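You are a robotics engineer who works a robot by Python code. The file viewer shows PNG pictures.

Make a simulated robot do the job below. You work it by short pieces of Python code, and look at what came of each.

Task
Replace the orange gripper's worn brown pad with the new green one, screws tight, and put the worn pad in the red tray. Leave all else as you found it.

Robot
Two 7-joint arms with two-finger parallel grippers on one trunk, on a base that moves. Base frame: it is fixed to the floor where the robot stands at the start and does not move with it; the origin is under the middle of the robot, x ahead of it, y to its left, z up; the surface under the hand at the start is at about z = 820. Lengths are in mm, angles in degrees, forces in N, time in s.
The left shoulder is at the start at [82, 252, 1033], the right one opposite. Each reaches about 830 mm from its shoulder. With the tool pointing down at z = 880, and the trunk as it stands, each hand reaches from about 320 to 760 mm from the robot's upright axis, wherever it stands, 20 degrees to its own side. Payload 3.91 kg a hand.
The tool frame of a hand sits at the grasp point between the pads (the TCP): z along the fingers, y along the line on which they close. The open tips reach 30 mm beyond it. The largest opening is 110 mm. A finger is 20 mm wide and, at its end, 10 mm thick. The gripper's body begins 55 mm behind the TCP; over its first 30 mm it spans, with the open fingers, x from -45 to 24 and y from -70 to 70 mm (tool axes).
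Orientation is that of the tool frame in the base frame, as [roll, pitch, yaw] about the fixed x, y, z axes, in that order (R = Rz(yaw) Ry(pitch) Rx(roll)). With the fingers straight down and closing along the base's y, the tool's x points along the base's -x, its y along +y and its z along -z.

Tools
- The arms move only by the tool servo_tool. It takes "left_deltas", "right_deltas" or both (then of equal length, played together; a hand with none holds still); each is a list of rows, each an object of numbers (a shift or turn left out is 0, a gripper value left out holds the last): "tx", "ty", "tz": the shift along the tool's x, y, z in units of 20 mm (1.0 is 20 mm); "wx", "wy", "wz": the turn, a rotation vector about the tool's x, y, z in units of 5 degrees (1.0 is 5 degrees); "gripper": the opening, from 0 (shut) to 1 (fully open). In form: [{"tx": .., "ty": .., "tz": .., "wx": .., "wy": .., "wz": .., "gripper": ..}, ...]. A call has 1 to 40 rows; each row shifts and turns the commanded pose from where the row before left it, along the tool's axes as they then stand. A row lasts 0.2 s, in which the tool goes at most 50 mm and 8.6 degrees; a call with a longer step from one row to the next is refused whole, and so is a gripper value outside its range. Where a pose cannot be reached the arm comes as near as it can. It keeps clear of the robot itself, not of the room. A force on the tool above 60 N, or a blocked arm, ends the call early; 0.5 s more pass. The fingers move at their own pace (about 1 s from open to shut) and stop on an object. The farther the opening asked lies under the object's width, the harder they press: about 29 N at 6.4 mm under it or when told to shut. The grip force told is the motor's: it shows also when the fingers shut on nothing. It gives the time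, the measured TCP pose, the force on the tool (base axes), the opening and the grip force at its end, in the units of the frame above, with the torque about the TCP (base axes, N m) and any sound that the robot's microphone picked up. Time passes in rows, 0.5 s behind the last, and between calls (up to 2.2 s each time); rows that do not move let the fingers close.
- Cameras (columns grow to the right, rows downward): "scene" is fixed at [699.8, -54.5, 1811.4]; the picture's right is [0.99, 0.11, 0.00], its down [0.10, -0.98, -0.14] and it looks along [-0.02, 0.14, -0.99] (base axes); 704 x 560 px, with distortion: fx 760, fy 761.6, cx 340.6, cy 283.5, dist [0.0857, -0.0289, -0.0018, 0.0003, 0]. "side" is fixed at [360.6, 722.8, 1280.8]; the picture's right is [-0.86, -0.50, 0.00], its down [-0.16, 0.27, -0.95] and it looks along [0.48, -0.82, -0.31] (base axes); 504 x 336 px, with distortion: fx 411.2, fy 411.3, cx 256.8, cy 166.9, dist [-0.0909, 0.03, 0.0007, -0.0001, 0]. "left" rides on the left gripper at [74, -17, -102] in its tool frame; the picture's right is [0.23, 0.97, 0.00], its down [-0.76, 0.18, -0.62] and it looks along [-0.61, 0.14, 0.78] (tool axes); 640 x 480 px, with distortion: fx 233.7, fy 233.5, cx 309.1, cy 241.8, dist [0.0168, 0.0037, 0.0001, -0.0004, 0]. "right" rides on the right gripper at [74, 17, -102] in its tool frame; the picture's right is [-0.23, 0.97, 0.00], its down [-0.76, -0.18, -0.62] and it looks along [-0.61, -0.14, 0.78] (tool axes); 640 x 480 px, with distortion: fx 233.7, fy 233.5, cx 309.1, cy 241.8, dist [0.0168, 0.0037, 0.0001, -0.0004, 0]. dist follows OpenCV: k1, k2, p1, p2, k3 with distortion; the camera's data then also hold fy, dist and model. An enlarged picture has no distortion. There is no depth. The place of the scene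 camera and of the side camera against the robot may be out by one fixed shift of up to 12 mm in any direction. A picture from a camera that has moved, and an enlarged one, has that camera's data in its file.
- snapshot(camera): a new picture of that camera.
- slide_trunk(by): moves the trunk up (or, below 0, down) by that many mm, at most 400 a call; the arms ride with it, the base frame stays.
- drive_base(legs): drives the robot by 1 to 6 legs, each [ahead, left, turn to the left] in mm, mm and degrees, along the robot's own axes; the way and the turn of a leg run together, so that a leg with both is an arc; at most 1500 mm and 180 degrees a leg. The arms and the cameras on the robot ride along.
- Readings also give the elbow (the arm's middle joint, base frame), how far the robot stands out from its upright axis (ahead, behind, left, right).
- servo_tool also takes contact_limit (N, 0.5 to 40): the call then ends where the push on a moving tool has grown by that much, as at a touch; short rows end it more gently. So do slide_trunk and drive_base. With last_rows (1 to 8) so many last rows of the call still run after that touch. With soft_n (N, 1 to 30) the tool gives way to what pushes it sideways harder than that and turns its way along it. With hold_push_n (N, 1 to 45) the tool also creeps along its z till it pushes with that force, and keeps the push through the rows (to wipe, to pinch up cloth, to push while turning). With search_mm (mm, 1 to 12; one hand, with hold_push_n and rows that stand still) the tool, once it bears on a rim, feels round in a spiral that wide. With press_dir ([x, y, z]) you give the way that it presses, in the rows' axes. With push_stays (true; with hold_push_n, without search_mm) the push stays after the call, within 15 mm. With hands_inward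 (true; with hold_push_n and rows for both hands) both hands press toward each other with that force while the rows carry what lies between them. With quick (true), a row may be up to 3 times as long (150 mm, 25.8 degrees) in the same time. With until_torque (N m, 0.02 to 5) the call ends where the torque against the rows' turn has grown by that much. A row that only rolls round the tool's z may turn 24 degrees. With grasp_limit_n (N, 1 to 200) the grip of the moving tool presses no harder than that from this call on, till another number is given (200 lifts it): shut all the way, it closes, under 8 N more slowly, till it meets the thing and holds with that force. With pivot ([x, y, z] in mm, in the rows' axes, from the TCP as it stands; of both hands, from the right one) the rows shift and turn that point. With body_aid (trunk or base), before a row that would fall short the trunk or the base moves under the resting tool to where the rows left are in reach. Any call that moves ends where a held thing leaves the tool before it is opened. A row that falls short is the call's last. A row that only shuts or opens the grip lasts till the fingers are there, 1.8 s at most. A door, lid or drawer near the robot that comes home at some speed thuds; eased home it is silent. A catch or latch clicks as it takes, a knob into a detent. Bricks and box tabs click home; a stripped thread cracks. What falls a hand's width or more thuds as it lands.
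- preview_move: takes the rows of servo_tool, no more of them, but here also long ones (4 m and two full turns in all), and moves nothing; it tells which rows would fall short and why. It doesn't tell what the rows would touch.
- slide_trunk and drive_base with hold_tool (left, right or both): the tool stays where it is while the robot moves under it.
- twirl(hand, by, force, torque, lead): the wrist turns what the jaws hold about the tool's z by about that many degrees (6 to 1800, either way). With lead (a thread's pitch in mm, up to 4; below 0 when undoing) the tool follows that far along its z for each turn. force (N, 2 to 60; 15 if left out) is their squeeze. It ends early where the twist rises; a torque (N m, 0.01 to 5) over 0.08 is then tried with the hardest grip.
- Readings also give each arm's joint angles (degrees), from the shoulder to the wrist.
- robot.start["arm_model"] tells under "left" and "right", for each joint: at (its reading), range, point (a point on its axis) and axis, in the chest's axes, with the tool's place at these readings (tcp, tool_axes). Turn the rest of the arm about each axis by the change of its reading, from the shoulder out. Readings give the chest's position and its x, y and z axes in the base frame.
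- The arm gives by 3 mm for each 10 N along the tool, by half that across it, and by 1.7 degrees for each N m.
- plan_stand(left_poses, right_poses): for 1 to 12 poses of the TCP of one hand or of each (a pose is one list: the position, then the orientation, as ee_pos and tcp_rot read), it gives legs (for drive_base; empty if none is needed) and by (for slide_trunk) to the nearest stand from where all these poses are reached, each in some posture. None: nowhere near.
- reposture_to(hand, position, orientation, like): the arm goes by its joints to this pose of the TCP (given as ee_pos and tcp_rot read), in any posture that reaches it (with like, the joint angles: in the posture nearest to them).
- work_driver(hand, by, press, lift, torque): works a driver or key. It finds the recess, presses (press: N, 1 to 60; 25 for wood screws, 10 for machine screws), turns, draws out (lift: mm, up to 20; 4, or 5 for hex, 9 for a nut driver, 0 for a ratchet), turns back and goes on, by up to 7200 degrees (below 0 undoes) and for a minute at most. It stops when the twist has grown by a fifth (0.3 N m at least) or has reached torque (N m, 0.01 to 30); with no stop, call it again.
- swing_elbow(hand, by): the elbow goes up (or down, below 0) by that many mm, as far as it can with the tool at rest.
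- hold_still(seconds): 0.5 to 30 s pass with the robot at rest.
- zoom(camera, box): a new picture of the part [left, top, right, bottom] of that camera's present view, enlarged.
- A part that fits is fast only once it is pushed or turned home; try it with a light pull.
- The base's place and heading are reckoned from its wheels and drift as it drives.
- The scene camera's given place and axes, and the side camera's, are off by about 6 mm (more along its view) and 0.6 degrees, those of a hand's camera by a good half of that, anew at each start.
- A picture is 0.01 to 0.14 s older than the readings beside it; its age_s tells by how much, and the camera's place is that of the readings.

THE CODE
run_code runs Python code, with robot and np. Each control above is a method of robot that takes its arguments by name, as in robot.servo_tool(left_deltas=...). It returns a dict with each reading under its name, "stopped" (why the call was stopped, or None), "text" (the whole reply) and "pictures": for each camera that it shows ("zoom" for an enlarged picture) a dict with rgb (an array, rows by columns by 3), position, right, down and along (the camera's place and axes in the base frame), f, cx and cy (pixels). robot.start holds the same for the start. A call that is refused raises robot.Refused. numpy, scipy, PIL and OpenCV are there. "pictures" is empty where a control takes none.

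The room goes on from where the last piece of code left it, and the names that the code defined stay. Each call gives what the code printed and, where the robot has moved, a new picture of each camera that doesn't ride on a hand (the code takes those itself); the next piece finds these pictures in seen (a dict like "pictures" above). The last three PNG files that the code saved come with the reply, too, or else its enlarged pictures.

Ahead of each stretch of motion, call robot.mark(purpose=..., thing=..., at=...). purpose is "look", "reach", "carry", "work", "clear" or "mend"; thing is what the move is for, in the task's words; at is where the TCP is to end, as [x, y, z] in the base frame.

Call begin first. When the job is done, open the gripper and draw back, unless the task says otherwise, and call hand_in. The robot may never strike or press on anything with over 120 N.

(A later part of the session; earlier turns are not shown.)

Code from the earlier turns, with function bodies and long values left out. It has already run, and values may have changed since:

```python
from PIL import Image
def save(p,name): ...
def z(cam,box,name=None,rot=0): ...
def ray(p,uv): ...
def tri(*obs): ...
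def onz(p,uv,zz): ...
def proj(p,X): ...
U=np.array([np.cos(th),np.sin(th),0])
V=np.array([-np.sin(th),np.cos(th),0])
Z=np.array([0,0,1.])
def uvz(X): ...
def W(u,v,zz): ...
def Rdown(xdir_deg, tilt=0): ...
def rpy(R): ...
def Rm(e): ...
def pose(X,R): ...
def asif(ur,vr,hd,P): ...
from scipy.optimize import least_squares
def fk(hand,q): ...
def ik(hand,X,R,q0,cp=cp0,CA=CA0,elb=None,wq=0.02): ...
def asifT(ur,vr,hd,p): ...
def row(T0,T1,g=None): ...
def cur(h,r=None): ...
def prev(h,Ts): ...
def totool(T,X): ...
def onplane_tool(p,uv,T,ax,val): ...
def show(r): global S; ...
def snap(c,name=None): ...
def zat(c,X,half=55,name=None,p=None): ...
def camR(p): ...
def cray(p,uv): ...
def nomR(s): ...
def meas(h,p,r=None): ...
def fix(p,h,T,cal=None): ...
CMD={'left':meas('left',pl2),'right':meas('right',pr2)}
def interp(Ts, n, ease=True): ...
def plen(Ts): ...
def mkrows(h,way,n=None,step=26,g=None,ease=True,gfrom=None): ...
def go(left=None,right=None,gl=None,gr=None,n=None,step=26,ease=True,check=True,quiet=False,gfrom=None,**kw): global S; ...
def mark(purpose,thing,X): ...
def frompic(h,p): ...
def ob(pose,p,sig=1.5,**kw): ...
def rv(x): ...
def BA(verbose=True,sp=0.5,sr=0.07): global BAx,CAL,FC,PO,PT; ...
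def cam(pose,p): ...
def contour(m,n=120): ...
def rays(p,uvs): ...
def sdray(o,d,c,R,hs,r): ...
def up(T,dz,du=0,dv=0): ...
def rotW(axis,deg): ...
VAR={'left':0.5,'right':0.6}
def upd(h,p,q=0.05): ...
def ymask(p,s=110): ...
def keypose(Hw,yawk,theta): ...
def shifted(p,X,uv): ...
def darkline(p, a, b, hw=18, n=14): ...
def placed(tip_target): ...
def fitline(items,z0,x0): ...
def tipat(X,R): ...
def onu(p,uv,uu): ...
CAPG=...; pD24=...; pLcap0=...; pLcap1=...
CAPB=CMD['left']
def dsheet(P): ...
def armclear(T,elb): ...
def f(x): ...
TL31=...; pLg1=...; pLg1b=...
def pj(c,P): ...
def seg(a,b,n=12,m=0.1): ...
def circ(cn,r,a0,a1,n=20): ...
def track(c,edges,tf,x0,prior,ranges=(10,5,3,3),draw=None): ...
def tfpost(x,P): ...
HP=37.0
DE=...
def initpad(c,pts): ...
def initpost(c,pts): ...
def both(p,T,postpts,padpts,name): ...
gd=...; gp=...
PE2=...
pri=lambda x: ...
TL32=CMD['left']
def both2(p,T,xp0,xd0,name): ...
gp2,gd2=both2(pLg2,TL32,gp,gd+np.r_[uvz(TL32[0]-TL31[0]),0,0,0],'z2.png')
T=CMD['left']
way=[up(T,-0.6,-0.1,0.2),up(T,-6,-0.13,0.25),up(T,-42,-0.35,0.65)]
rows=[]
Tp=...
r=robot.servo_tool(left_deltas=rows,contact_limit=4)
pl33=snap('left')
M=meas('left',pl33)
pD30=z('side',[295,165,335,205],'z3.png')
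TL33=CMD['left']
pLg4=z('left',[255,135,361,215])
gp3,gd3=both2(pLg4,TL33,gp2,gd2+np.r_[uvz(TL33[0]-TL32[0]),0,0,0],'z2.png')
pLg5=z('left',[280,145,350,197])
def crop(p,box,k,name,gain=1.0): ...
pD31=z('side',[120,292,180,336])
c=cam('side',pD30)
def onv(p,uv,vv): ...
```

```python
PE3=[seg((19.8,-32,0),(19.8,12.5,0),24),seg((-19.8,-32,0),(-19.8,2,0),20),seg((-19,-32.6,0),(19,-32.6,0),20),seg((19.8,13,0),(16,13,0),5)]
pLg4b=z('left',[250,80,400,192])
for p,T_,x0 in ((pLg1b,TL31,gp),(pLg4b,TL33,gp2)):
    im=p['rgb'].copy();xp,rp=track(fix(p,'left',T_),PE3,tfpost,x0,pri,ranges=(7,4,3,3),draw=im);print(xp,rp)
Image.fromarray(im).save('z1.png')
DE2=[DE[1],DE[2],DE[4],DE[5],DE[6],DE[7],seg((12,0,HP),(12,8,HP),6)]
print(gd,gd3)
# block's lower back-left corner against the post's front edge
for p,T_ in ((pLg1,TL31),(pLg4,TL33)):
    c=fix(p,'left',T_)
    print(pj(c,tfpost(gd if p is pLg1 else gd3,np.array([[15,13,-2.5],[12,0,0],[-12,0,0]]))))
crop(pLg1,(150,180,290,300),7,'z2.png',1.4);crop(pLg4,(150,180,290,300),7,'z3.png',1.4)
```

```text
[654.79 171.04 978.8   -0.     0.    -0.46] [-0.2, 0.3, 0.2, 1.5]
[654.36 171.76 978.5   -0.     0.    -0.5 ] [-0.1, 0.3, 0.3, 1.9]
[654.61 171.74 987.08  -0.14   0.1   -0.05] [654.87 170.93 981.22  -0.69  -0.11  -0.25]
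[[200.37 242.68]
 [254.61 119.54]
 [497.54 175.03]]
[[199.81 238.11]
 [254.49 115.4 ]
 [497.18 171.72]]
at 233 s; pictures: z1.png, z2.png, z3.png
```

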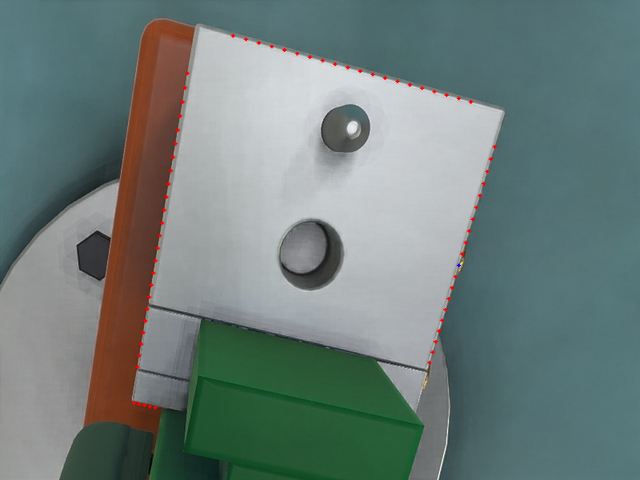

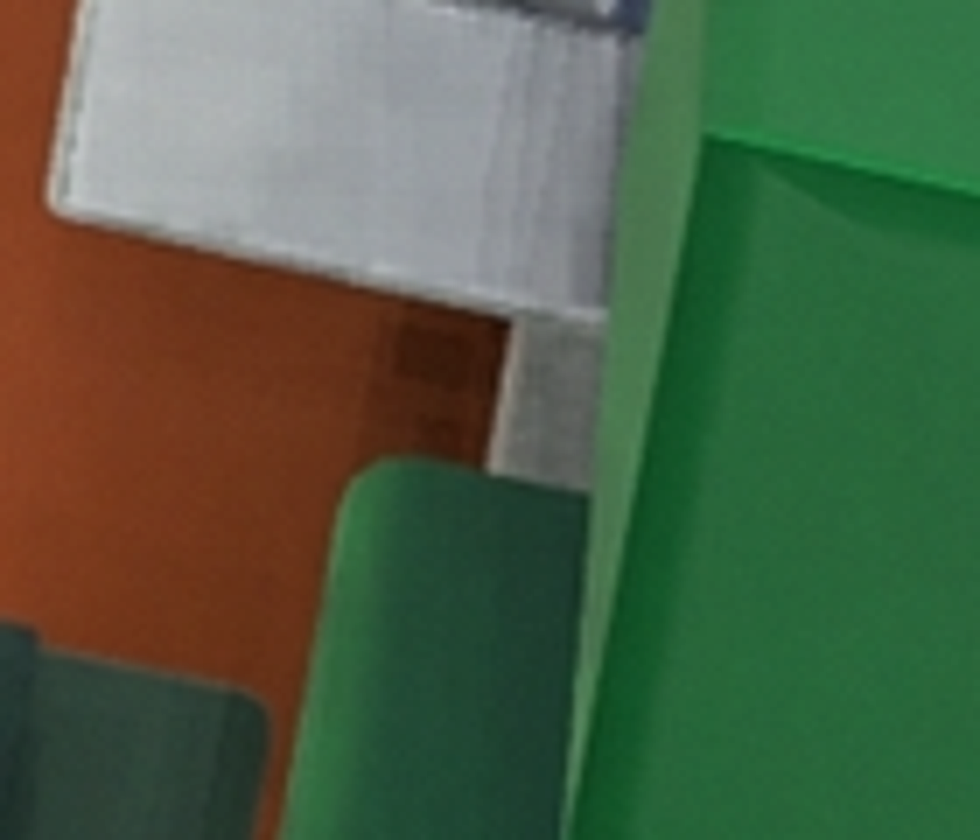

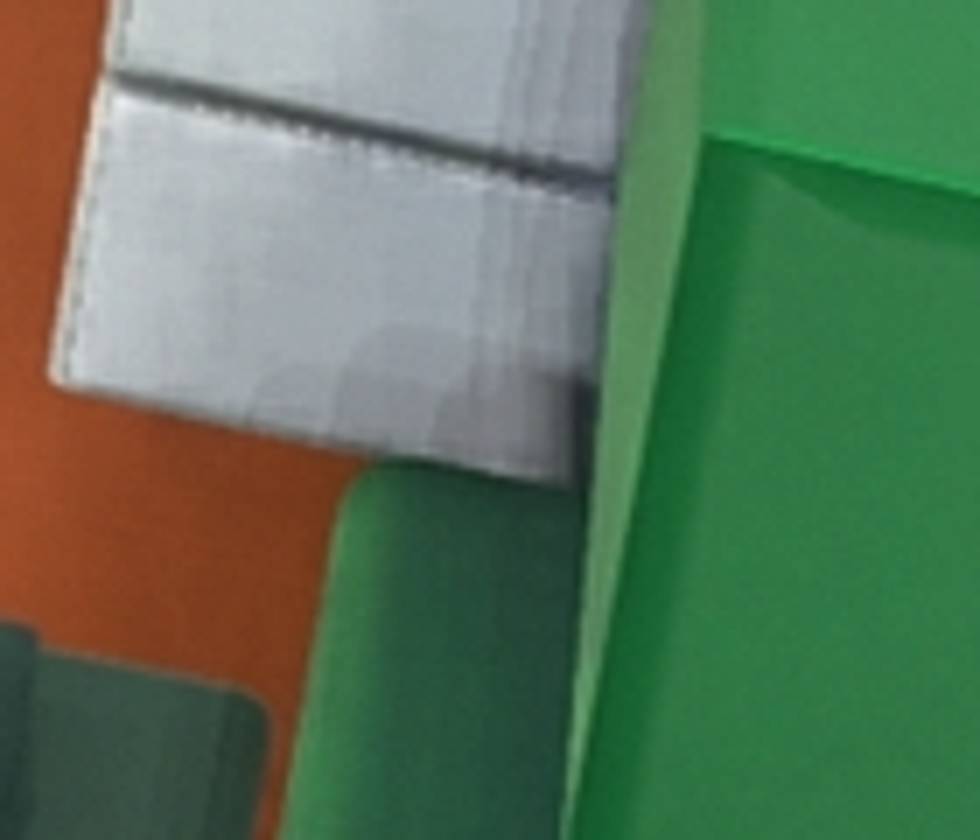

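```python
T=CMD['left']
rows=[];Tp=T
for t in [up(T,0.3,-0.43,0.9),up(T,0,-0.43,0.9),up(T,-1.2,-0.45,0.95),up(T,-2.8,-0.45,0.95),up(T,-5,-0.47,0.95)]+[up(T,-5-37*k/9,-0.47-0.2*k/9,0.95+0.3*k/9) for k in range(1,10)]:
    rows.append(row(Tp,t));Tp=t
mark('work','new green pad',T[0]+W(0,0,-40))
r=robot.servo_tool(left_deltas=rows,contact_limit=5);show(r)
pl34=snap('left');M=meas('left',pl34);print(uvz(M[0]-T[0]))
pLg6=z('left',[250,140,370,250],'z1.png');pD32=z('side',[295,165,335,205],'z3.png')
```

```text
left uvz [654.71 202.46 972.3 ] xdir -90.0 z [ 0.   -0.18 -0.98] F [ 1.1 -3.8  0.2] Tq [0.01, -0.01, 0.04] gap 29.0 28.7 q [101.3, 48.8, -76.3, 133.5, -92.5, 88.4, -6.8] elb [ 587.  535. 1115.]
right uvz [ 660.28 -112.21 1118.3 ] xdir 174.9 z [-0.  0. -1.] F [-0.5 -0.4 -1.1] Tq [0.0, 0.0, -0.02] gap 17.3 29.0 q [128.8, 43.1, -77.3, 124.7, -67.7, 101.9, -89.4] elb [ 608. -408. 1233.]
t 237.1 stopped stopped in row 14 (left hand): the force on the tool changed by as much as was asked; the commanded pose now lies on the row's line, as far along as the tool got chest [ 335.7   49.8 1171.1] [0.8731, -0.2636, -0.4102] base [296.5, -40.0, -17.0] [-424.0, 90.0]
["left joints allow a turn about the tool's z of: [160.0, -180.0]", 'stands out: [415.0, 280.0, 553.0, 528.0]', "stopped in row 14 (left hand): the force on the tool changed by as much as was asked; the commanded pose now lies on the row's line, as far along as the tool got"]
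[ -0.13   1.24 -40.14]
at 237 s; pictures: scene, side, z1.png, z3.png
```

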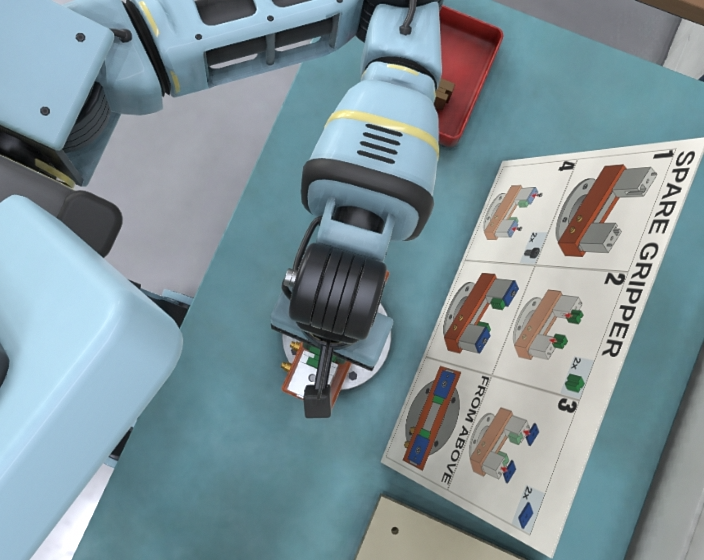

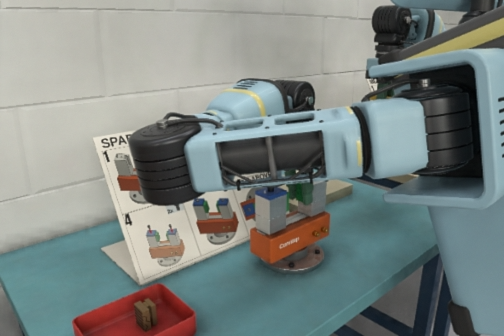

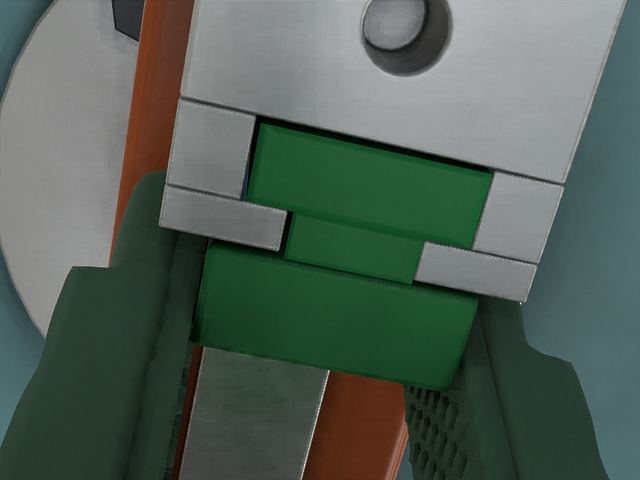

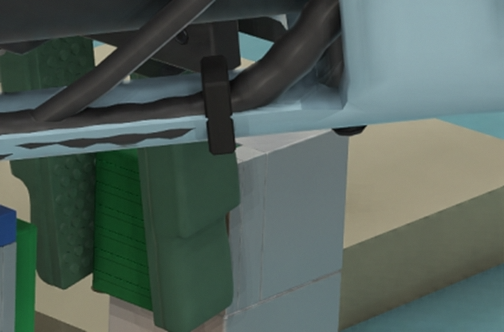

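```python
CMD['left']=up(T,-40.2,-0.45,1.2);TL34=upd('left',pl34,0.3)
c=fix(pLg6,'left',TL34);x0=initpost(c,[((19.8,0,0),(179,96)),((-19.8,13,0),(525,302)),((19.8,13,0),(159,225)),((12.3,0,0),(257,115))])
xp,rp=track(c,PE2,tfpost,x0,pri,ranges=(5,3,3));print('post',xp,'pad top',gd[2]+HP+TL34[0][2]-TL31[0][2])
T=CMD['left']
mark('clear','new green pad',T[0]+W(0,0,55))
r=robot.servo_tool(left_deltas=[dict(gripper=42/110),{}])
mark('reach','blue cap',CAPB[0])
way=[up(T,40,0,2),(W(668,190,1045),Rdown(-80,-8)),(W(730,90,1035),Rdown(-45,-4)),(W(800,-20,970),Rdown(-10)),(W(828,-57,920),CAPB[1]),up(CAPB,22)]
r=go(left=way,gl=58,gfrom=0.3,step=26)
if r:
    pl35=snap('left','left.png');TL35=upd('left',pl35,0.4)
    pLc4=z('left',[225,110,405,245],'z1.png')
```

```text
left innov [0.32 0.04 0.06] [-0.12 -0.05  0.08] k 0.59
post [654.96 171.66 979.29   0.    -0.    -0.35] pad top 978.214394115188
left uvz [828.41 -58.81 902.5 ] xdir -0.3 z [-0. -0. -1.] F [-0.5  0.8  0.5] Tq [0.01, -0.01, 0.0] gap 58.2 0.1 q [104.2, -12.5, -87.9, 51.3, -100.0, 87.2, 63.3] elb [ 665.  204. 1112.]
right uvz [ 660.2  -111.92 1118.4 ] xdir 174.9 z [-0.  0. -1.] F [ 0.1 -0.5  0. ] Tq [-0.04, 0.0, 0.0] gap 17.3 28.5 q [128.4, 43.1, -77.6, 124.8, -68.1, 101.6, -89.5] elb [ 609. -407. 1235.]
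t 242.2 stopped None chest [ 335.6   51.4 1174.4] [0.8748, -0.2642, -0.406] base [296.4, -40.0, -17.0] [-424.0, 90.0]
["left joints allow a turn about the tool's z of: [230.0, -110.0]", 'stands out: [633.0, 280.0, 318.0, 527.0]']
left meas-cmd [-1.78  0.5   0.03] [-0.19  0.27 -0.17]
left innov [-1.49  0.62 -0.07] [-0.13  0.18 -0.19] k 0.63
at 242 s; pictures: scene, side, left.png, z1.png
```

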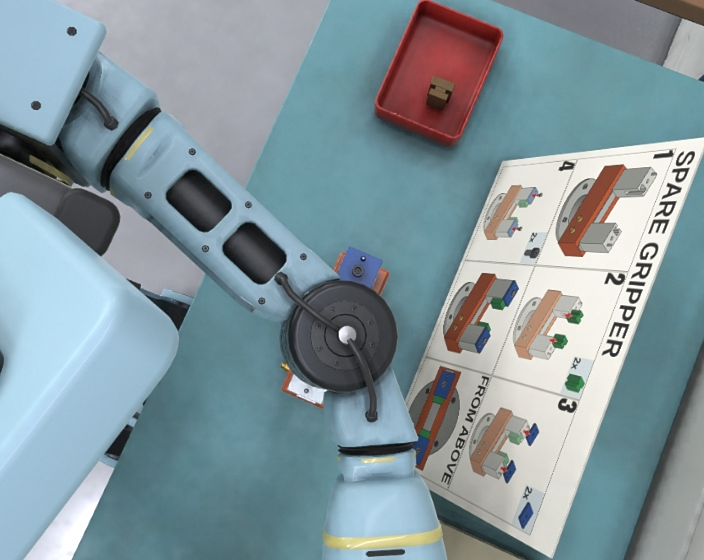

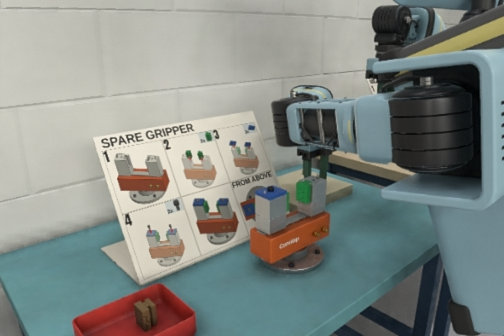

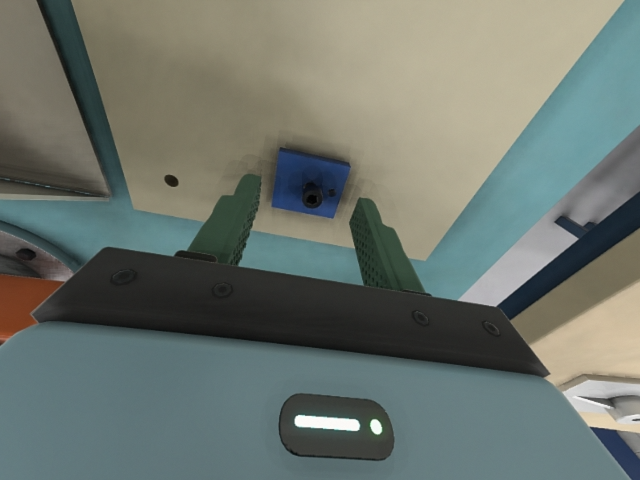

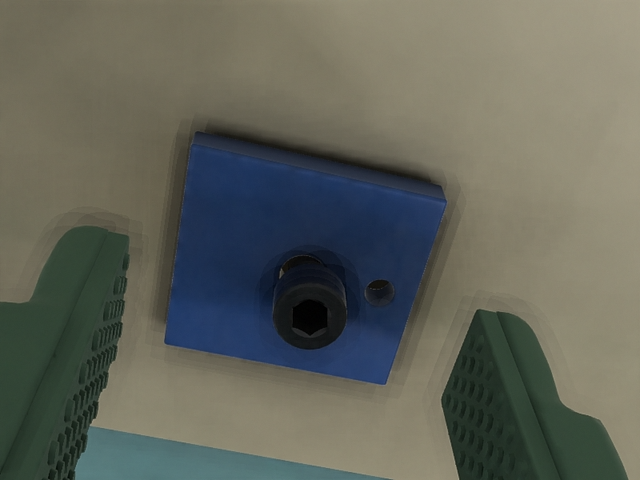

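```python
CE=[seg((19.7,22.6,0),(-19.7,22.6,0),14),seg((19.7,-22.6,0),(-19.7,-22.6,0),14),seg((-19.7,22.6,0),(-19.7,-22.6,0),16),seg((19.7,22.6,-8),(19.7,-22.6,-8),16)]
def capfit(p,T,pts,name=None):
    c=fix(p,'left',T);P3=np.array([[19.7,22.6,0],[19.7,-22.6,0],[-19.7,-22.6,0],[-19.7,22.6,0]])
    s=least_squares(lambda x:np.r_[(pj(c,tfpost(x,P3))-np.array(pts)).ravel(),x[3:5]/0.02],np.r_[uvz(T[0])-[0,0,30],0,0,0]);x=s.x
    print('cap',x,s.fun.round(1),'in tool',totool(T,W(*x[:3])),'yaw rel',x[5]-np.degrees(np.arctan2(T[1][:,0]@V,T[1][:,0]@U)));return x
x0=capfit(pLcap0,CAPG,[(175,129),(463,194),(392,387),(148,343)])
x1=capfit(pLc4,TL35,[(191,146),(447,202),(386,385),(165,343)])
CAPT=totool(CAPG,W(*x0[:3]))
Rn=Rdown(x1[5]-(x0[5]-np.degrees(np.arctan2(CAPG[1][:,0]@V,CAPG[1][:,0]@U))))
G=(W(*x1[:3])-Rn@CAPT,Rn);print(uvz(G[0]),uvz(CAPB[0]))
```

```text
cap [655.02 161.74 986.78  -0.    -0.    -0.14] [ 0.8  1.3  0.6 -1.4 -0.6  0.2 -1.  -0.1 -0.  -0. ] in tool [ 0.17 -0.02 23.51] yaw rel 0.029982393153683673
cap [830.7  -59.07 856.34  -0.    -0.     0.17] [ 1.  -0.6 -0.4 -0.9 -0.9  0.3  0.2  1.4 -0.  -0.1] in tool [ 1.48  0.09 46.08] yaw rel 0.41856139818492677
[830.53 -59.09 879.85] [830.2  -59.31 880.47]
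at 242 s; pictures: none, as the robot has not moved
```

```python
G=up(G,0.3)
mark('reach','blue cap',G[0])
r=go(left=[up(G,12),G],gl=54,step=7,contact_limit=4,quiet=True);print(r['stopped'],r['left_contact_force'])
if r['stopped'] is None:
    r=robot.servo_tool(left_deltas=[dict(gripper=0.0),{},{}],grasp_limit_n=25);print(r['left_finger_gap'],r['left_contact_force'])
    pLc5=z('left',[225,130,405,265],'z2.png')
    if 42<r['left_finger_gap']<47:
        mark('carry','blue cap',CAPG[0])
        Rc_=CAPG[1]
        way=[up(G,18),(W(815,-42,935),Rc_),(W(755,35,1005),Rc_),(W(685,122,1042),Rc_),(W(658,157,1040),Rc_),up(CAPG,16)]
        r=go(left=way,step=18)
        pl36=snap('left');TL36=upd('left',pl36,0.4)
        pLc6=z('left',[225,105,405,240],'z1.png');pD33=z('side',[280,145,350,200],'z3.png')
```

```text
left meas-cmd [1.18 0.46 0.55] [ 0.3   0.4  -0.04]
None [-1.3, 0.2, 2.0]
44.9 [0.0, 0.9, 2.8]
left uvz [ 654.03  161.14 1026.3 ] xdir 0.1 z [-0.  0. -1.] F [-0.2 -0.1 -0.1] Tq [0.02, 0.05, 0.0] gap 44.9 22.1 q [114.8, 34.3, -79.8, 127.7, -83.1, 98.1, 93.8] elb [ 644.  466. 1171.]
right uvz [ 660.14 -111.73 1118.4 ] xdir 174.9 z [-0.  0. -1.] F [ 0.8  0.1 -0.7] Tq [0.0, -0.01, -0.02] gap 17.3 29.3 q [129.0, 43.0, -77.2, 124.7, -67.6, 102.0, -89.3] elb [ 610. -404. 1236.]
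t 249.3 stopped None chest [ 334.7   49.8 1170.2] [0.8724, -0.2635, -0.4117] base [296.5, -40.0, -17.0] [-424.0, 90.0]
["left joints allow a turn about the tool's z of: [260.0, -80.0]", 'stands out: [459.0, 281.0, 482.0, 527.0]']
left meas-cmd [-0.81 -0.58  0.  ] [0.1  0.25 0.27]
left innov [-1.83  0.01  0.03] [0.11 0.18 0.27] k 0.64
at 249 s; pictures: scene, side, z2.png, z1.png, z3.png
```

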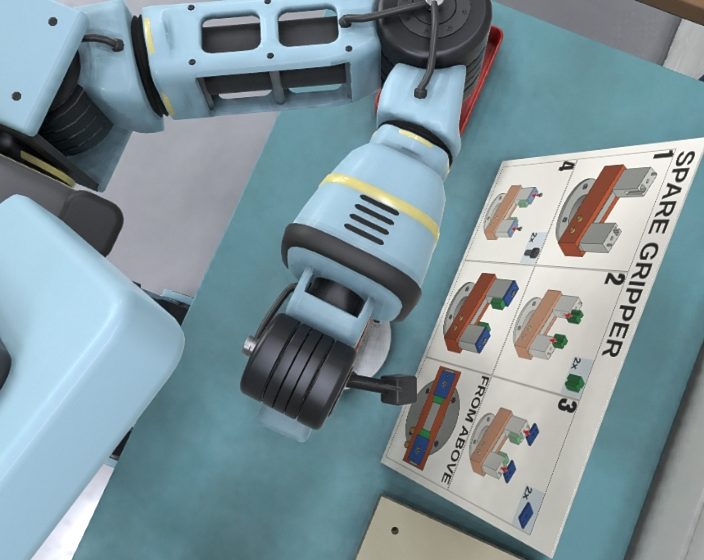

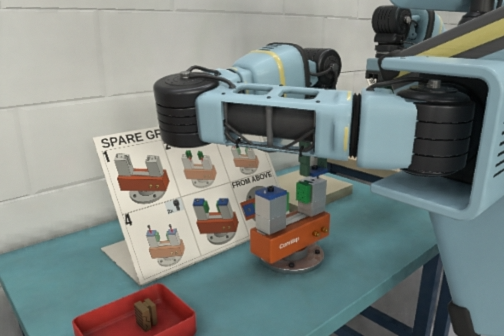

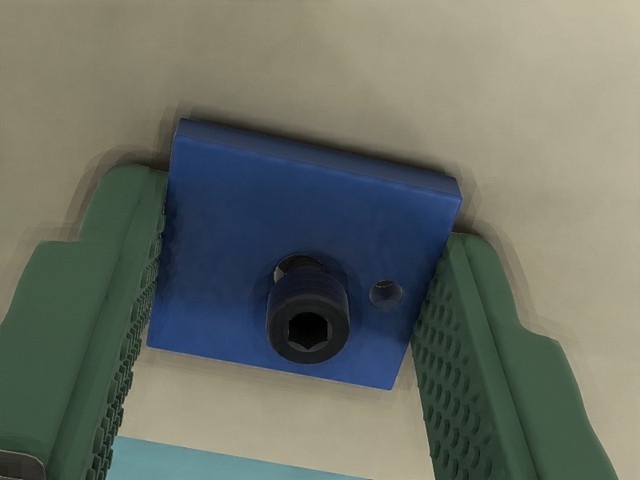

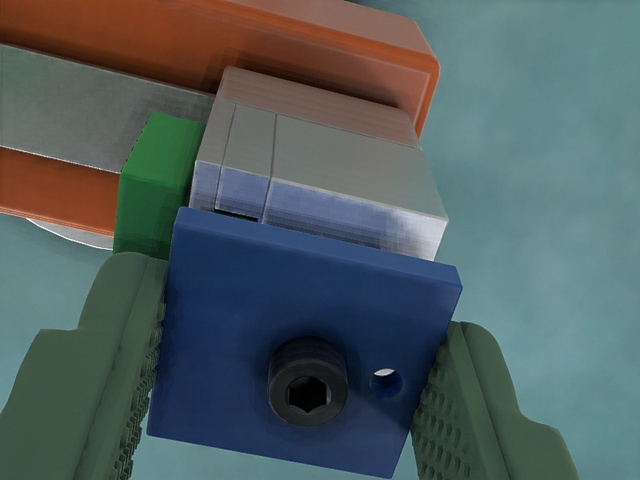

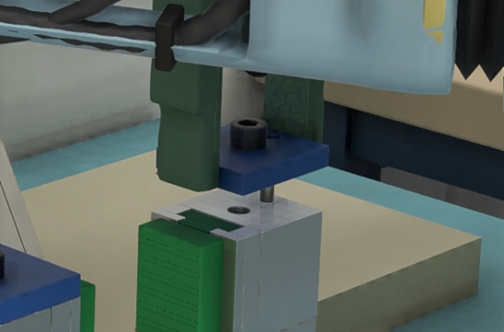

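```python
PS=[seg((19.8,-32.4,0),(19.8,13,0),16),seg((19.8,-32.4,0),(19.8,-32.4,-40),12),seg((19.8,13,0),(19.8,13,-40),12),seg((19.8,-32.4,-75),(19.8,13,-75),12)]
def postside(p,T,pts):
    c=fix(p,'left',T);P3=np.array([[19.8,13,0],[19.8,-32.4,0],[19.8,13,-40.5],[19.8,-32.4,-40.5]])
    s=least_squares(lambda x:np.r_[(pj(c,tfpost(x,P3))-np.array(pts)).ravel(),x[3:5]/0.02,x[5]/0.3],[655,171,978,0,0,0]);x=s.x;print('post',x,s.fun.round(1));return x
xa=postside(pLcap1,(np.r_[CAPG[0][:2],1017.2],CAPG[1]),[(189,100),(452,160),(211,29),(422,81)])
xb=postside(pLc6,TL36,[(195,160),(448,219),(217,97),(419,149)])
ca=capfit(pLcap1,(np.r_[CAPG[0][:2],1017.2],CAPG[1]),[(175,129),(463,194),(392,387),(148,343)])
cb=capfit(pLc6,TL36,[(174,223),(462,288),(391,479),(147,436)])
print(ca-xa,cb-xb)
# side camera: cap corner against post corner
for p,cc,pc in ((pD24,(238,200),(237,239)),(pD33,(244,175),(237,239))):
    c=shifted(cam('side',p),PT['p1'],pc);o,d=ray(c,cc);nn=np.cross(d,Z);nn/=np.linalg.norm(nn);print(uvz(nn),(o-PT['p1'])@nn)
```

```text
post [654.33 171.   978.11   0.    -0.    -0.37] [-0.  -1.  -0.5 -1.5 -1.2  2.   1.9  1.   0.1 -0.2 -1.2]
post [654.68 171.14 977.83   0.    -0.    -0.34] [ 0.9 -0.6 -1.1 -0.8 -2.   1.5  2.4  0.2  0.  -0.1 -1.1]
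cap [655.02 161.74 993.69  -0.    -0.    -0.14] [ 0.8  1.3  0.6 -1.4 -0.6  0.2 -1.  -0.1 -0.  -0. ] in tool [ 0.17 -0.02 23.51] yaw rel 0.02998227520379293
cap [ 653.09  161.79 1003.14   -0.     -0.      0.04] [ 0.8  1.3  0.4 -1.6 -0.6  0.8 -0.7 -0.4 -0.  -0. ] in tool [-0.55 -0.03 23.18] yaw rel 0.042658568821771714
[ 0.69 -9.26 15.57 -0.    0.    0.23] [-1.59 -9.35 25.31 -0.    0.    0.39]
[-0.77 -0.64  0.  ] -0.23847229787702418
[-0.77 -0.64  0.  ] 1.409459606697851
at 249 s; pictures: none, as the robot has not moved
```

```python
T=CMD['left'];Rn=rv([0,0,-0.15])@T[1];T=(T[0],Rn)
rows=[];Tp=CMD['left']
for t in [up(T,-0.5,1.3,0.05),up(T,-2,2.2,0.05)]+[up(T,-2-16.5*k/6,2.2,0.05) for k in range(1,7)]:
    rows.append(row(Tp,t));Tp=t
mark('carry','blue cap',T[0]+W(2.2,0,-16.6))
r=robot.servo_tool(left_deltas=rows,contact_limit=5);show(r)
pl37=snap('left');M=meas('left',pl37);print(uvz(M[0]-T[0]))
pLc7=z('left',[225,130,405,265],'z1.png');pD34=z('side',[280,145,350,200],'z3.png')
```

```text
left uvz [ 655.44  161.99 1010.7 ] xdir -0.5 z [-0.  0. -1.] F [-0.5 -0.4 -0.2] Tq [-0.01, 0.01, 0.01] gap 44.9 22.3 q [114.0, 34.5, -82.0, 127.7, -85.3, 96.4, 92.8] elb [ 644.  467. 1163.]
right uvz [ 660.07 -111.86 1118.4 ] xdir 174.9 z [-0.  0. -1.] F [-0.1  0.4 -1.2] Tq [-0.01, 0.01, -0.01] gap 17.3 28.8 q [129.0, 43.0, -77.2, 124.6, -67.6, 102.0, -89.3] elb [ 609. -406. 1234.]
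t 251.7 stopped stopped in row 8 (left hand): the force on the tool changed by as much as was asked; the commanded pose now lies on the row's line, as far along as the tool got chest [ 334.8   49.7 1169.9] [0.8722, -0.2634, -0.4121] base [296.5, -40.0, -17.0] [-423.0, 92.0]
["left joints allow a turn about the tool's z of: [260.0, -80.0]", 'stands out: [461.0, 281.0, 481.0, 527.0]', "stopped in row 8 (left hand): the force on the tool changed by as much as was asked; the commanded pose now lies on the row's line, as far along as the tool got"]
[  1.36   0.65 -15.67]
at 252 s; pictures: scene, side, z1.png, z3.png
```

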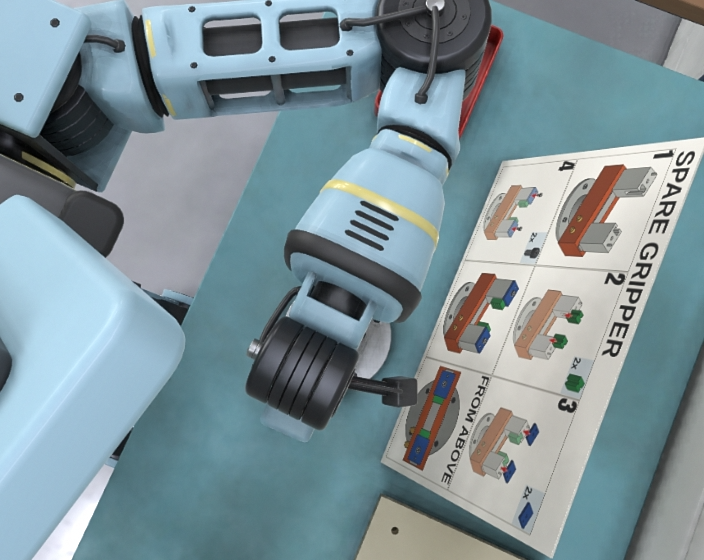

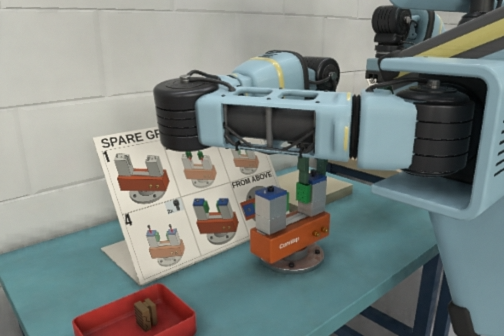

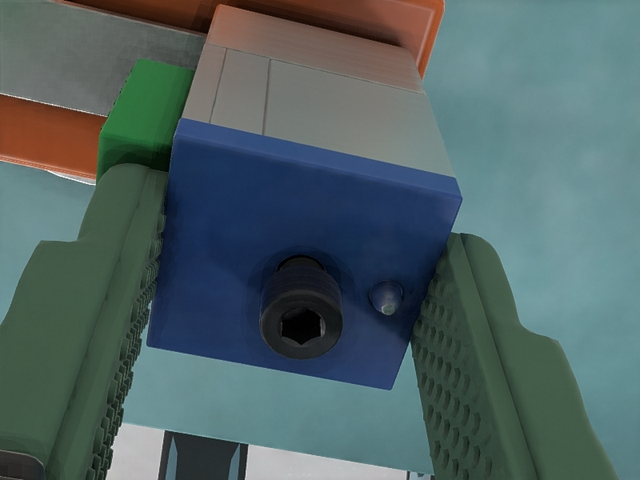

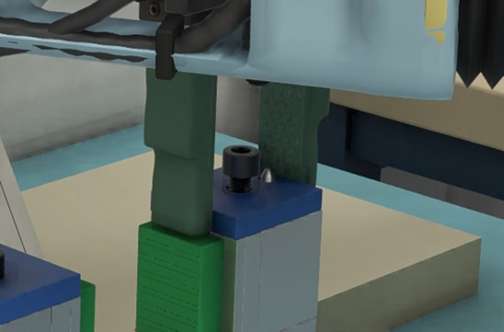

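```python
CMD['left']=up(T,-16.2,2.2,0.05);TL37=upd('left',pl37,0.3);T=TL37
c=fix(pLc7,'left',T)
cc=capfit(pLc7,T,[(174,133),(462,198),(391,390),(147,346)])
hd=onz(c,(302,325),cc[2]+14.3);ax=W(cc[0]-0.1,cc[1]-0.93,cc[2]+14.3);print(uvz(hd),uvz(ax))
tg=(hd+ax)/2
TS2=(tg+W(0,0,25.9),Rdown(0))
mark('reach','screw',TS2[0])
r=robot.servo_tool(left_deltas=[dict(gripper=52/110),{}])
rows=[];Tp=T
for k,(f_,g_) in enumerate([(0.2,None),(0.55,None),(0.85,22),(1,22)]):
    t=(T[0]+(TS2[0]-T[0])*f_,TS2[1]);rows.append(row(Tp,t,None if g_ is None else g_/110));Tp=t
r=robot.servo_tool(left_deltas=rows+[{}]);CMD['left']=TS2;print(r['stopped'],r['left_finger_gap'])
pLs=z('left',[255,130,385,250],'z2.png');pD35=z('side',[280,145,350,200],'z3.png')
c=fix(pLs,'left',TS2);print('axis px',proj(c,tg))
```

```text
left innov [-0.84  0.6   0.53] [ 0.06  0.02 -0.25] k 0.6
cap [654.99 162.27 987.24  -0.    -0.    -0.28] [ 0.7  1.2  0.5 -1.4 -0.6  0.3 -0.9 -0.2 -0.  -0. ] in tool [-0.34 -0.08 23.19] yaw rel 0.015598296900381559
[ 654.97  160.92 1001.54] [ 654.89  161.34 1001.54]
None 21.9
axis px [271.9  299.84]
at 254 s; pictures: scene, side, z2.png, z3.png
```

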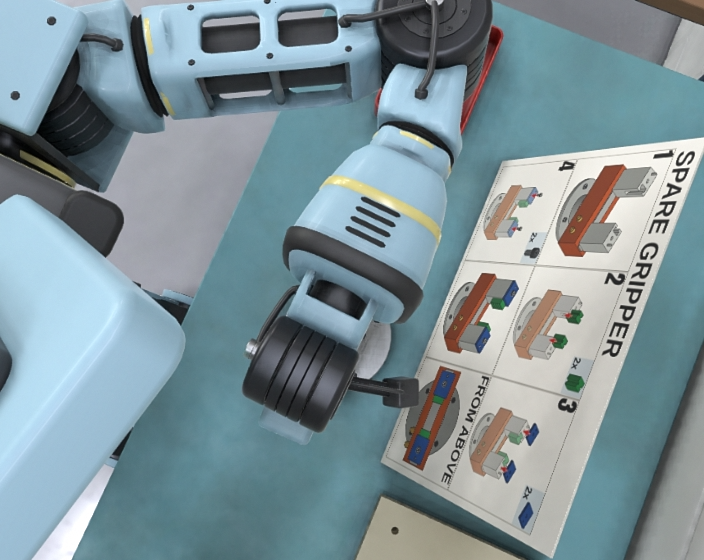

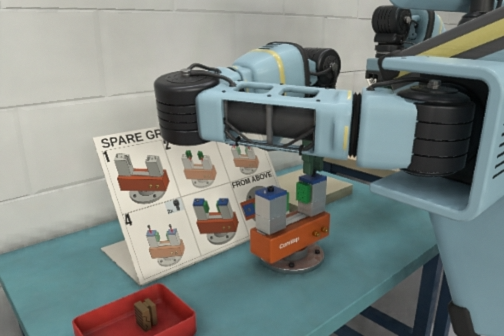

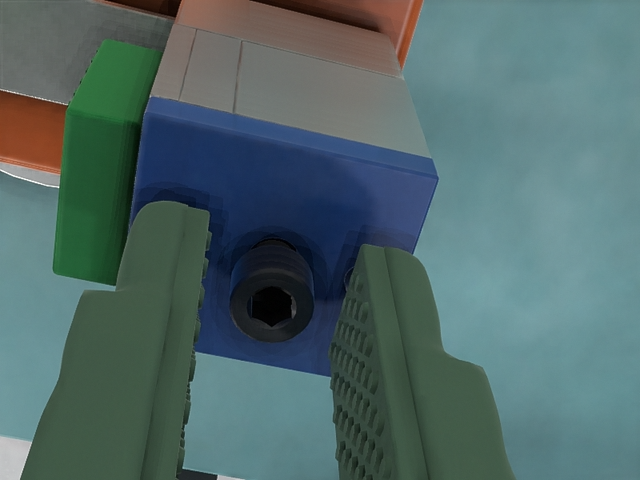

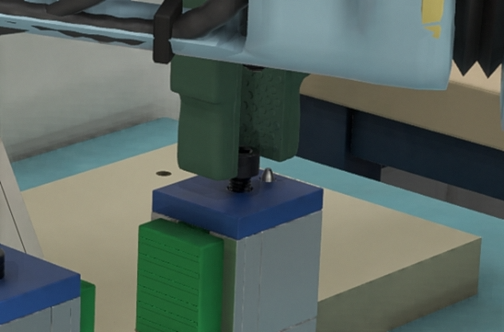

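```python
P3=np.array([[19.7,22.6,0],[19.7,-22.6,0]])
print(pj(c,tfpost(cc,P3)))
s=least_squares(lambda x:np.r_[(pj(c,tfpost(np.r_[x,cc[3:]],P3))-np.array([(145,112),(437,177)])).ravel(),pj(c,W(x[0],x[1],x[2])+hd-W(*cc[:3]))[0]-[272,305.5],(x[2]-cc[2])/0.3],cc[:3]);print(s.x-cc[:3],s.fun)
cs=cam('side',pD35)
for P_ in ([10,-21,30],[-10,-21,30],[-10,-11,30],[-10,11,30],[-10,21,30]):
    print(P_,proj(shifted(cs,tg,(241,151)),TS2[0]+TS2[1]@np.array(P_,float)))
crop(pD35,(160,120,330,230),6,'z1.png',1.5)
```

```text
[[143.93 102.85]
 [437.9  170.11]]
[-1.19 -0.22 -0.14] [-0.58 -1.14 -0.39  0.37  0.98  0.95 -0.47]
[10, -21, 30] [179.1  168.23]
[-10, -21, 30] [222.72 182.18]
[-10, -11, 30] [241.81 175.79]
[-10, 11, 30] [282.84 162.08]
[-10, 21, 30] [301.05 155.99]
at 254 s; pictures: z1.png
```

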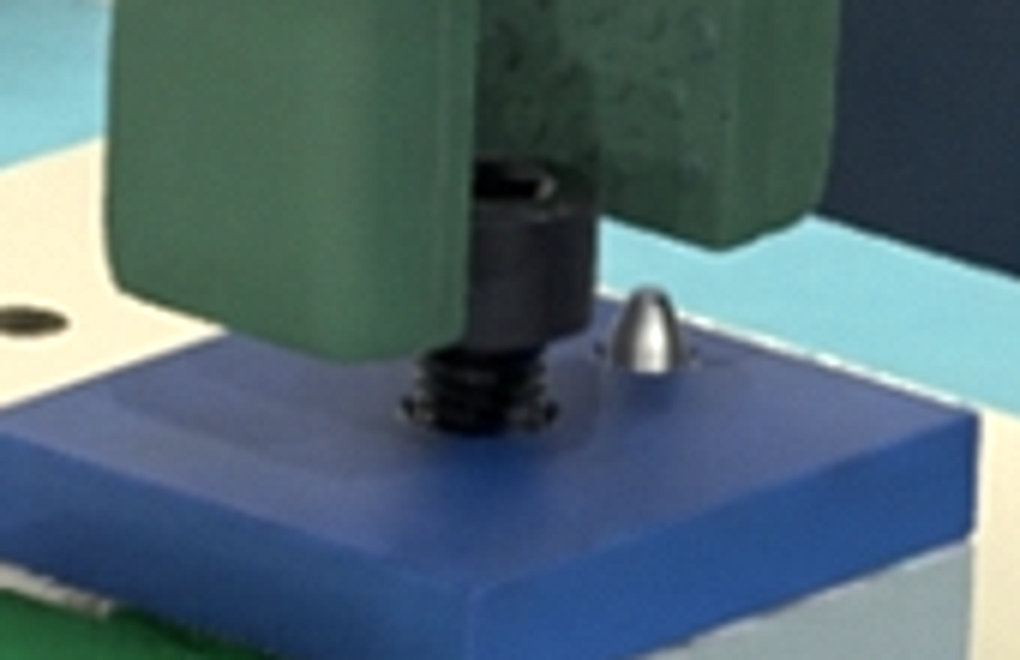

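```python
mark('work','screw',TS2[0]+W(-1,-0.15,-3.7))
r=go(left=[up(TS2,0,-1.0,-0.15)],n=1,ease=False,quiet=True)
r=robot.twirl(hand='left',by=1060,force=15,lead=1.25);show(r)
pl38=snap('left');pLs2=z('left',[255,130,385,250],'z2.png');pD36=z('side',[280,145,350,200],'z3.png')
```

```text
left meas-cmd [ 2.2  -0.87 -0.24] [0.1 0.  0. ]
left uvz [ 654.4   160.62 1024.  ] xdir -161.1 z [ 0.   -0.01 -1.  ] F [-0.8  0.1  0.4] Tq [0.0, 0.01, 0.04] gap 20.0 0.0 q [97.9, 29.5, -62.4, 127.7, -89.9, 113.5, -66.8] elb [ 646.  448. 1087.]
right uvz [ 660.17 -111.83 1118.4 ] xdir 174.9 z [-0.  0. -1.] F [ 0.9  0.3 -0.7] Tq [-0.02, 0.0, 0.01] gap 17.3 28.7 q [129.0, 43.0, -77.2, 124.6, -67.6, 102.0, -89.3] elb [ 609. -407. 1233.]
t 308.2 stopped None chest [ 334.9   49.7 1169.9] [0.8722, -0.2634, -0.4122] base [296.5, -40.0, -17.0] [-423.0, 92.0]
['stands out: [425.0, 281.0, 466.0, 527.0]', 'fingers rolled: 1060.0', 'strokes: 7']
at 308 s; pictures: scene, side, z2.png, z3.png
```

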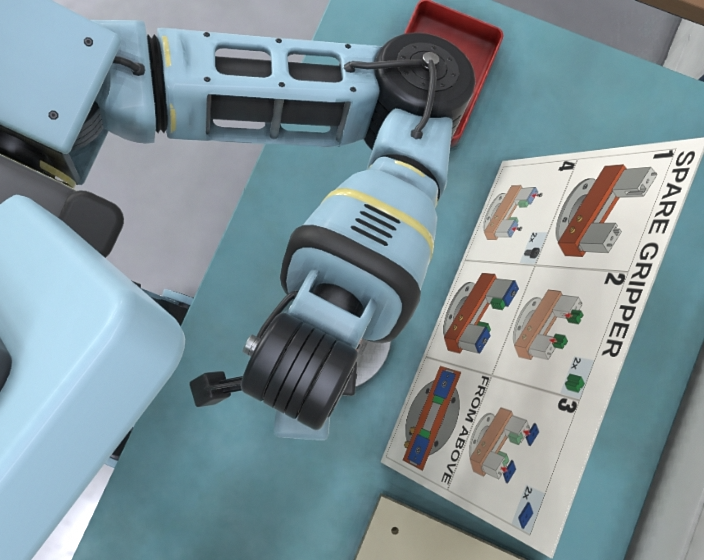

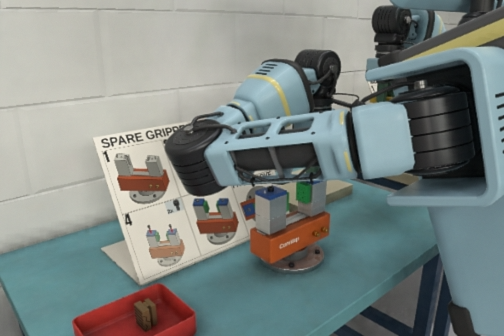

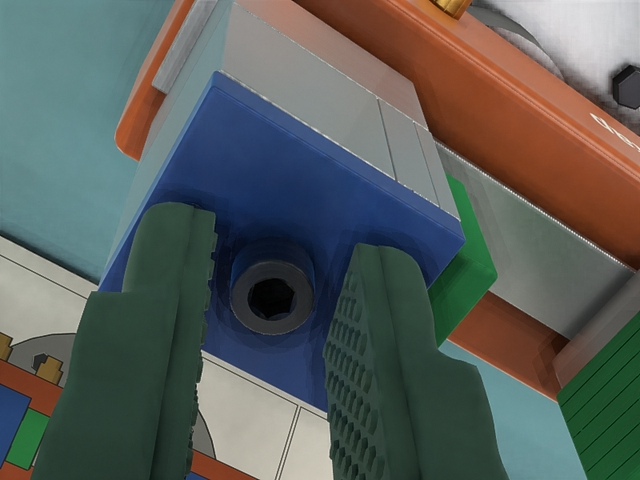

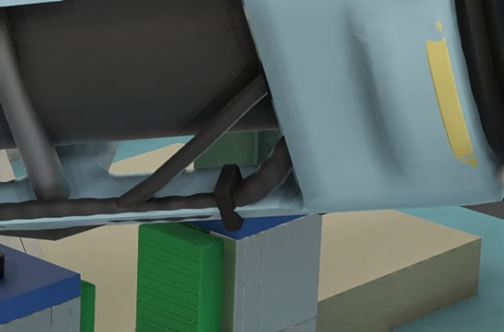

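```python
CMD['left']=meas('left',pl38);VAR['left']=0.35;T=CMD['left']
mark('clear','screw',W(680,420,1230))
r=go(left=[up(T,30),(W(665,230,1125),Rdown(-165)),(W(680,420,1230),Rdown(-178))],gl=110,gfrom=0.3,step=30)
if r:
    pl39=snap('left','left.png');TL39=upd('left',pl39,0.4)
    pD37=z('side',[285,150,345,200],'z3.png');pS6=z('scene',[260,320,380,420],'z2.png')
```

```text
left uvz [ 682.54  419.44 1230.9 ] xdir -178.1 z [ 0.    0.01 -1.  ] F [ 0.9  0.3 -0.4] Tq [0.04, 0.0, 0.0] gap 110.2 0.1 q [155.5, 65.9, -96.3, 106.6, -63.2, 115.4, -132.7] elb [ 472.  594. 1276.]
right uvz [ 660.39 -111.86 1118.4 ] xdir 174.9 z [-0.  0. -1.] F [ 0.1 -0.2 -0.8] Tq [-0.04, -0.03, -0.03] gap 17.3 29.2 q [127.9, 43.3, -78.8, 124.9, -68.7, 100.7, -89.8] elb [ 609. -408. 1242.]
t 311.1 stopped None chest [ 332.2   50.2 1178.5] [0.8787, -0.2653, -0.3969] base [296.5, -40.0, -17.0] [-431.0, 84.0]
["left joints allow a turn about the tool's z of: [40.0, -300.0]", 'stands out: [440.0, 280.0, 613.0, 528.0]']
left meas-cmd [ 2.54 -0.56  0.9 ] [ 0.31 -0.19 -0.1 ]
left innov [ 2.22 -0.29  0.57] [ 0.29 -0.19 -0.08] k 0.68
at 311 s; pictures: scene, side, left.png, z3.png, z2.png
```

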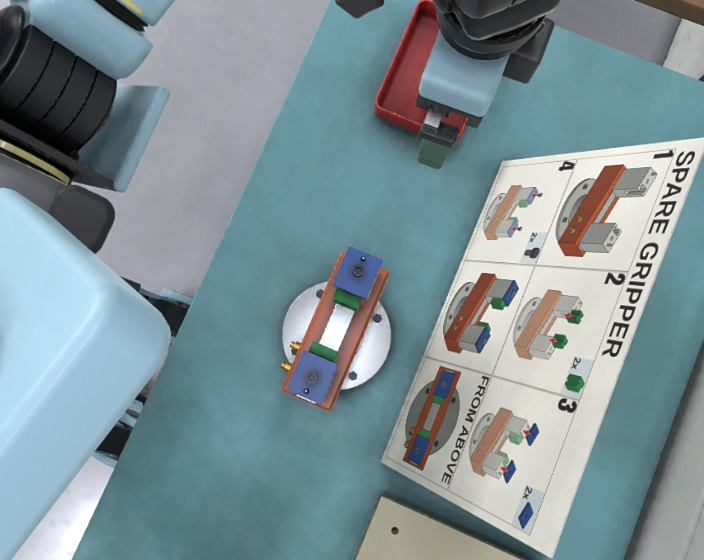

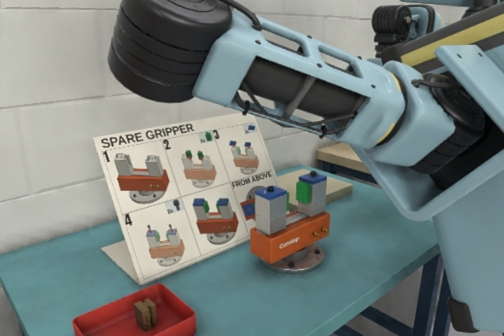

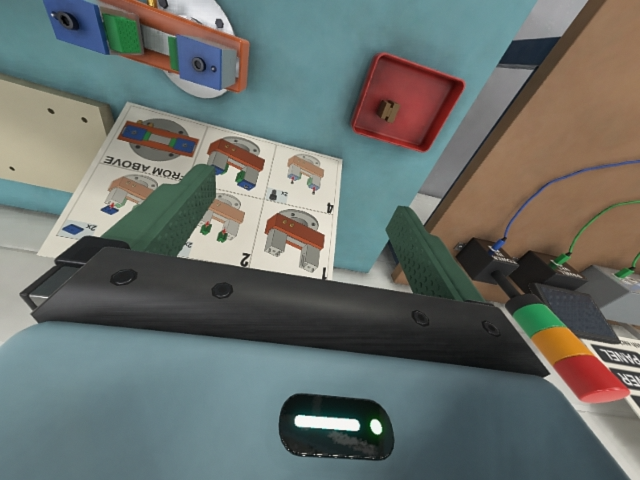

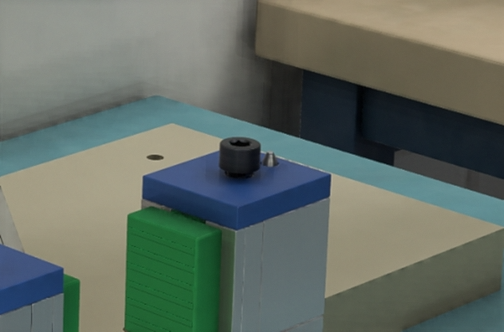

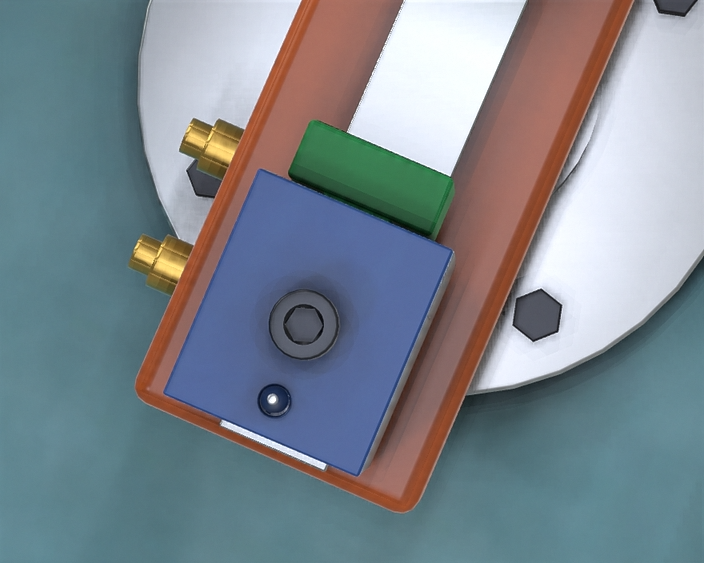

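```python
prx=snap('right');upd('right',prx,0.3)
A2=PT['A2'].copy();print(uvz(A2))
HV=tipat(A2+W(0,0,6.5),Rdown(90))
mark('carry','hex key',HV[0])
r=go(right=[(W(658,60,1132),Rdown(120)),(W(656,145,1128),Rdown(92)),HV],step=22)
if r:
    pr40=snap('right');TR40=upd('right',pr40,0.3)
    pR21=z('right',[235,90,345,172],'z1.png');pD38=z('side',[285,140,345,200],'z3.png');pL20=z('left',[15,0,125,82],'z2.png')
```

```text
right innov [ 0.35 -0.36 -0.59] [ 0.05  0.04 -0.03] k 0.6
[654.91 160.19 996.89]
left uvz [ 682.41  419.19 1230.4 ] xdir -178.2 z [ 0.    0.01 -1.  ] F [-0.5  0.2  0.7] Tq [0.0, 0.03, 0.02] gap 110.2 0.0 q [155.8, 65.7, -95.9, 106.5, -63.1, 115.8, -132.5] elb [ 473.  594. 1274.]
right uvz [ 654.53  160.87 1113.3 ] xdir 90.3 z [ 0. -0. -1.] F [-0.3 -0.8 -0.7] Tq [0.0, -0.01, 0.0] gap 17.3 29.1 q [139.1, -4.0, -91.2, 91.3, -64.7, 86.7, 4.4] elb [ 653. -144. 1307.]
t 315.2 stopped None chest [ 335.6   51.  1175.3] [0.8765, -0.2647, -0.402] base [296.5, -40.0, -17.0] [-431.0, 84.0]
["right joints allow a turn about the tool's z of: [170.0, -180.0]", 'stands out: [440.0, 280.0, 613.0, 311.0]']
right meas-cmd [0.02 0.08 0.61] [-0.1 -0.   0.3]
right innov [-0.02  0.23 -0.39] [-0.15 -0.02  0.29] k 0.59
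at 315 s; pictures: scene, side, z1.png, z3.png, z2.png
```

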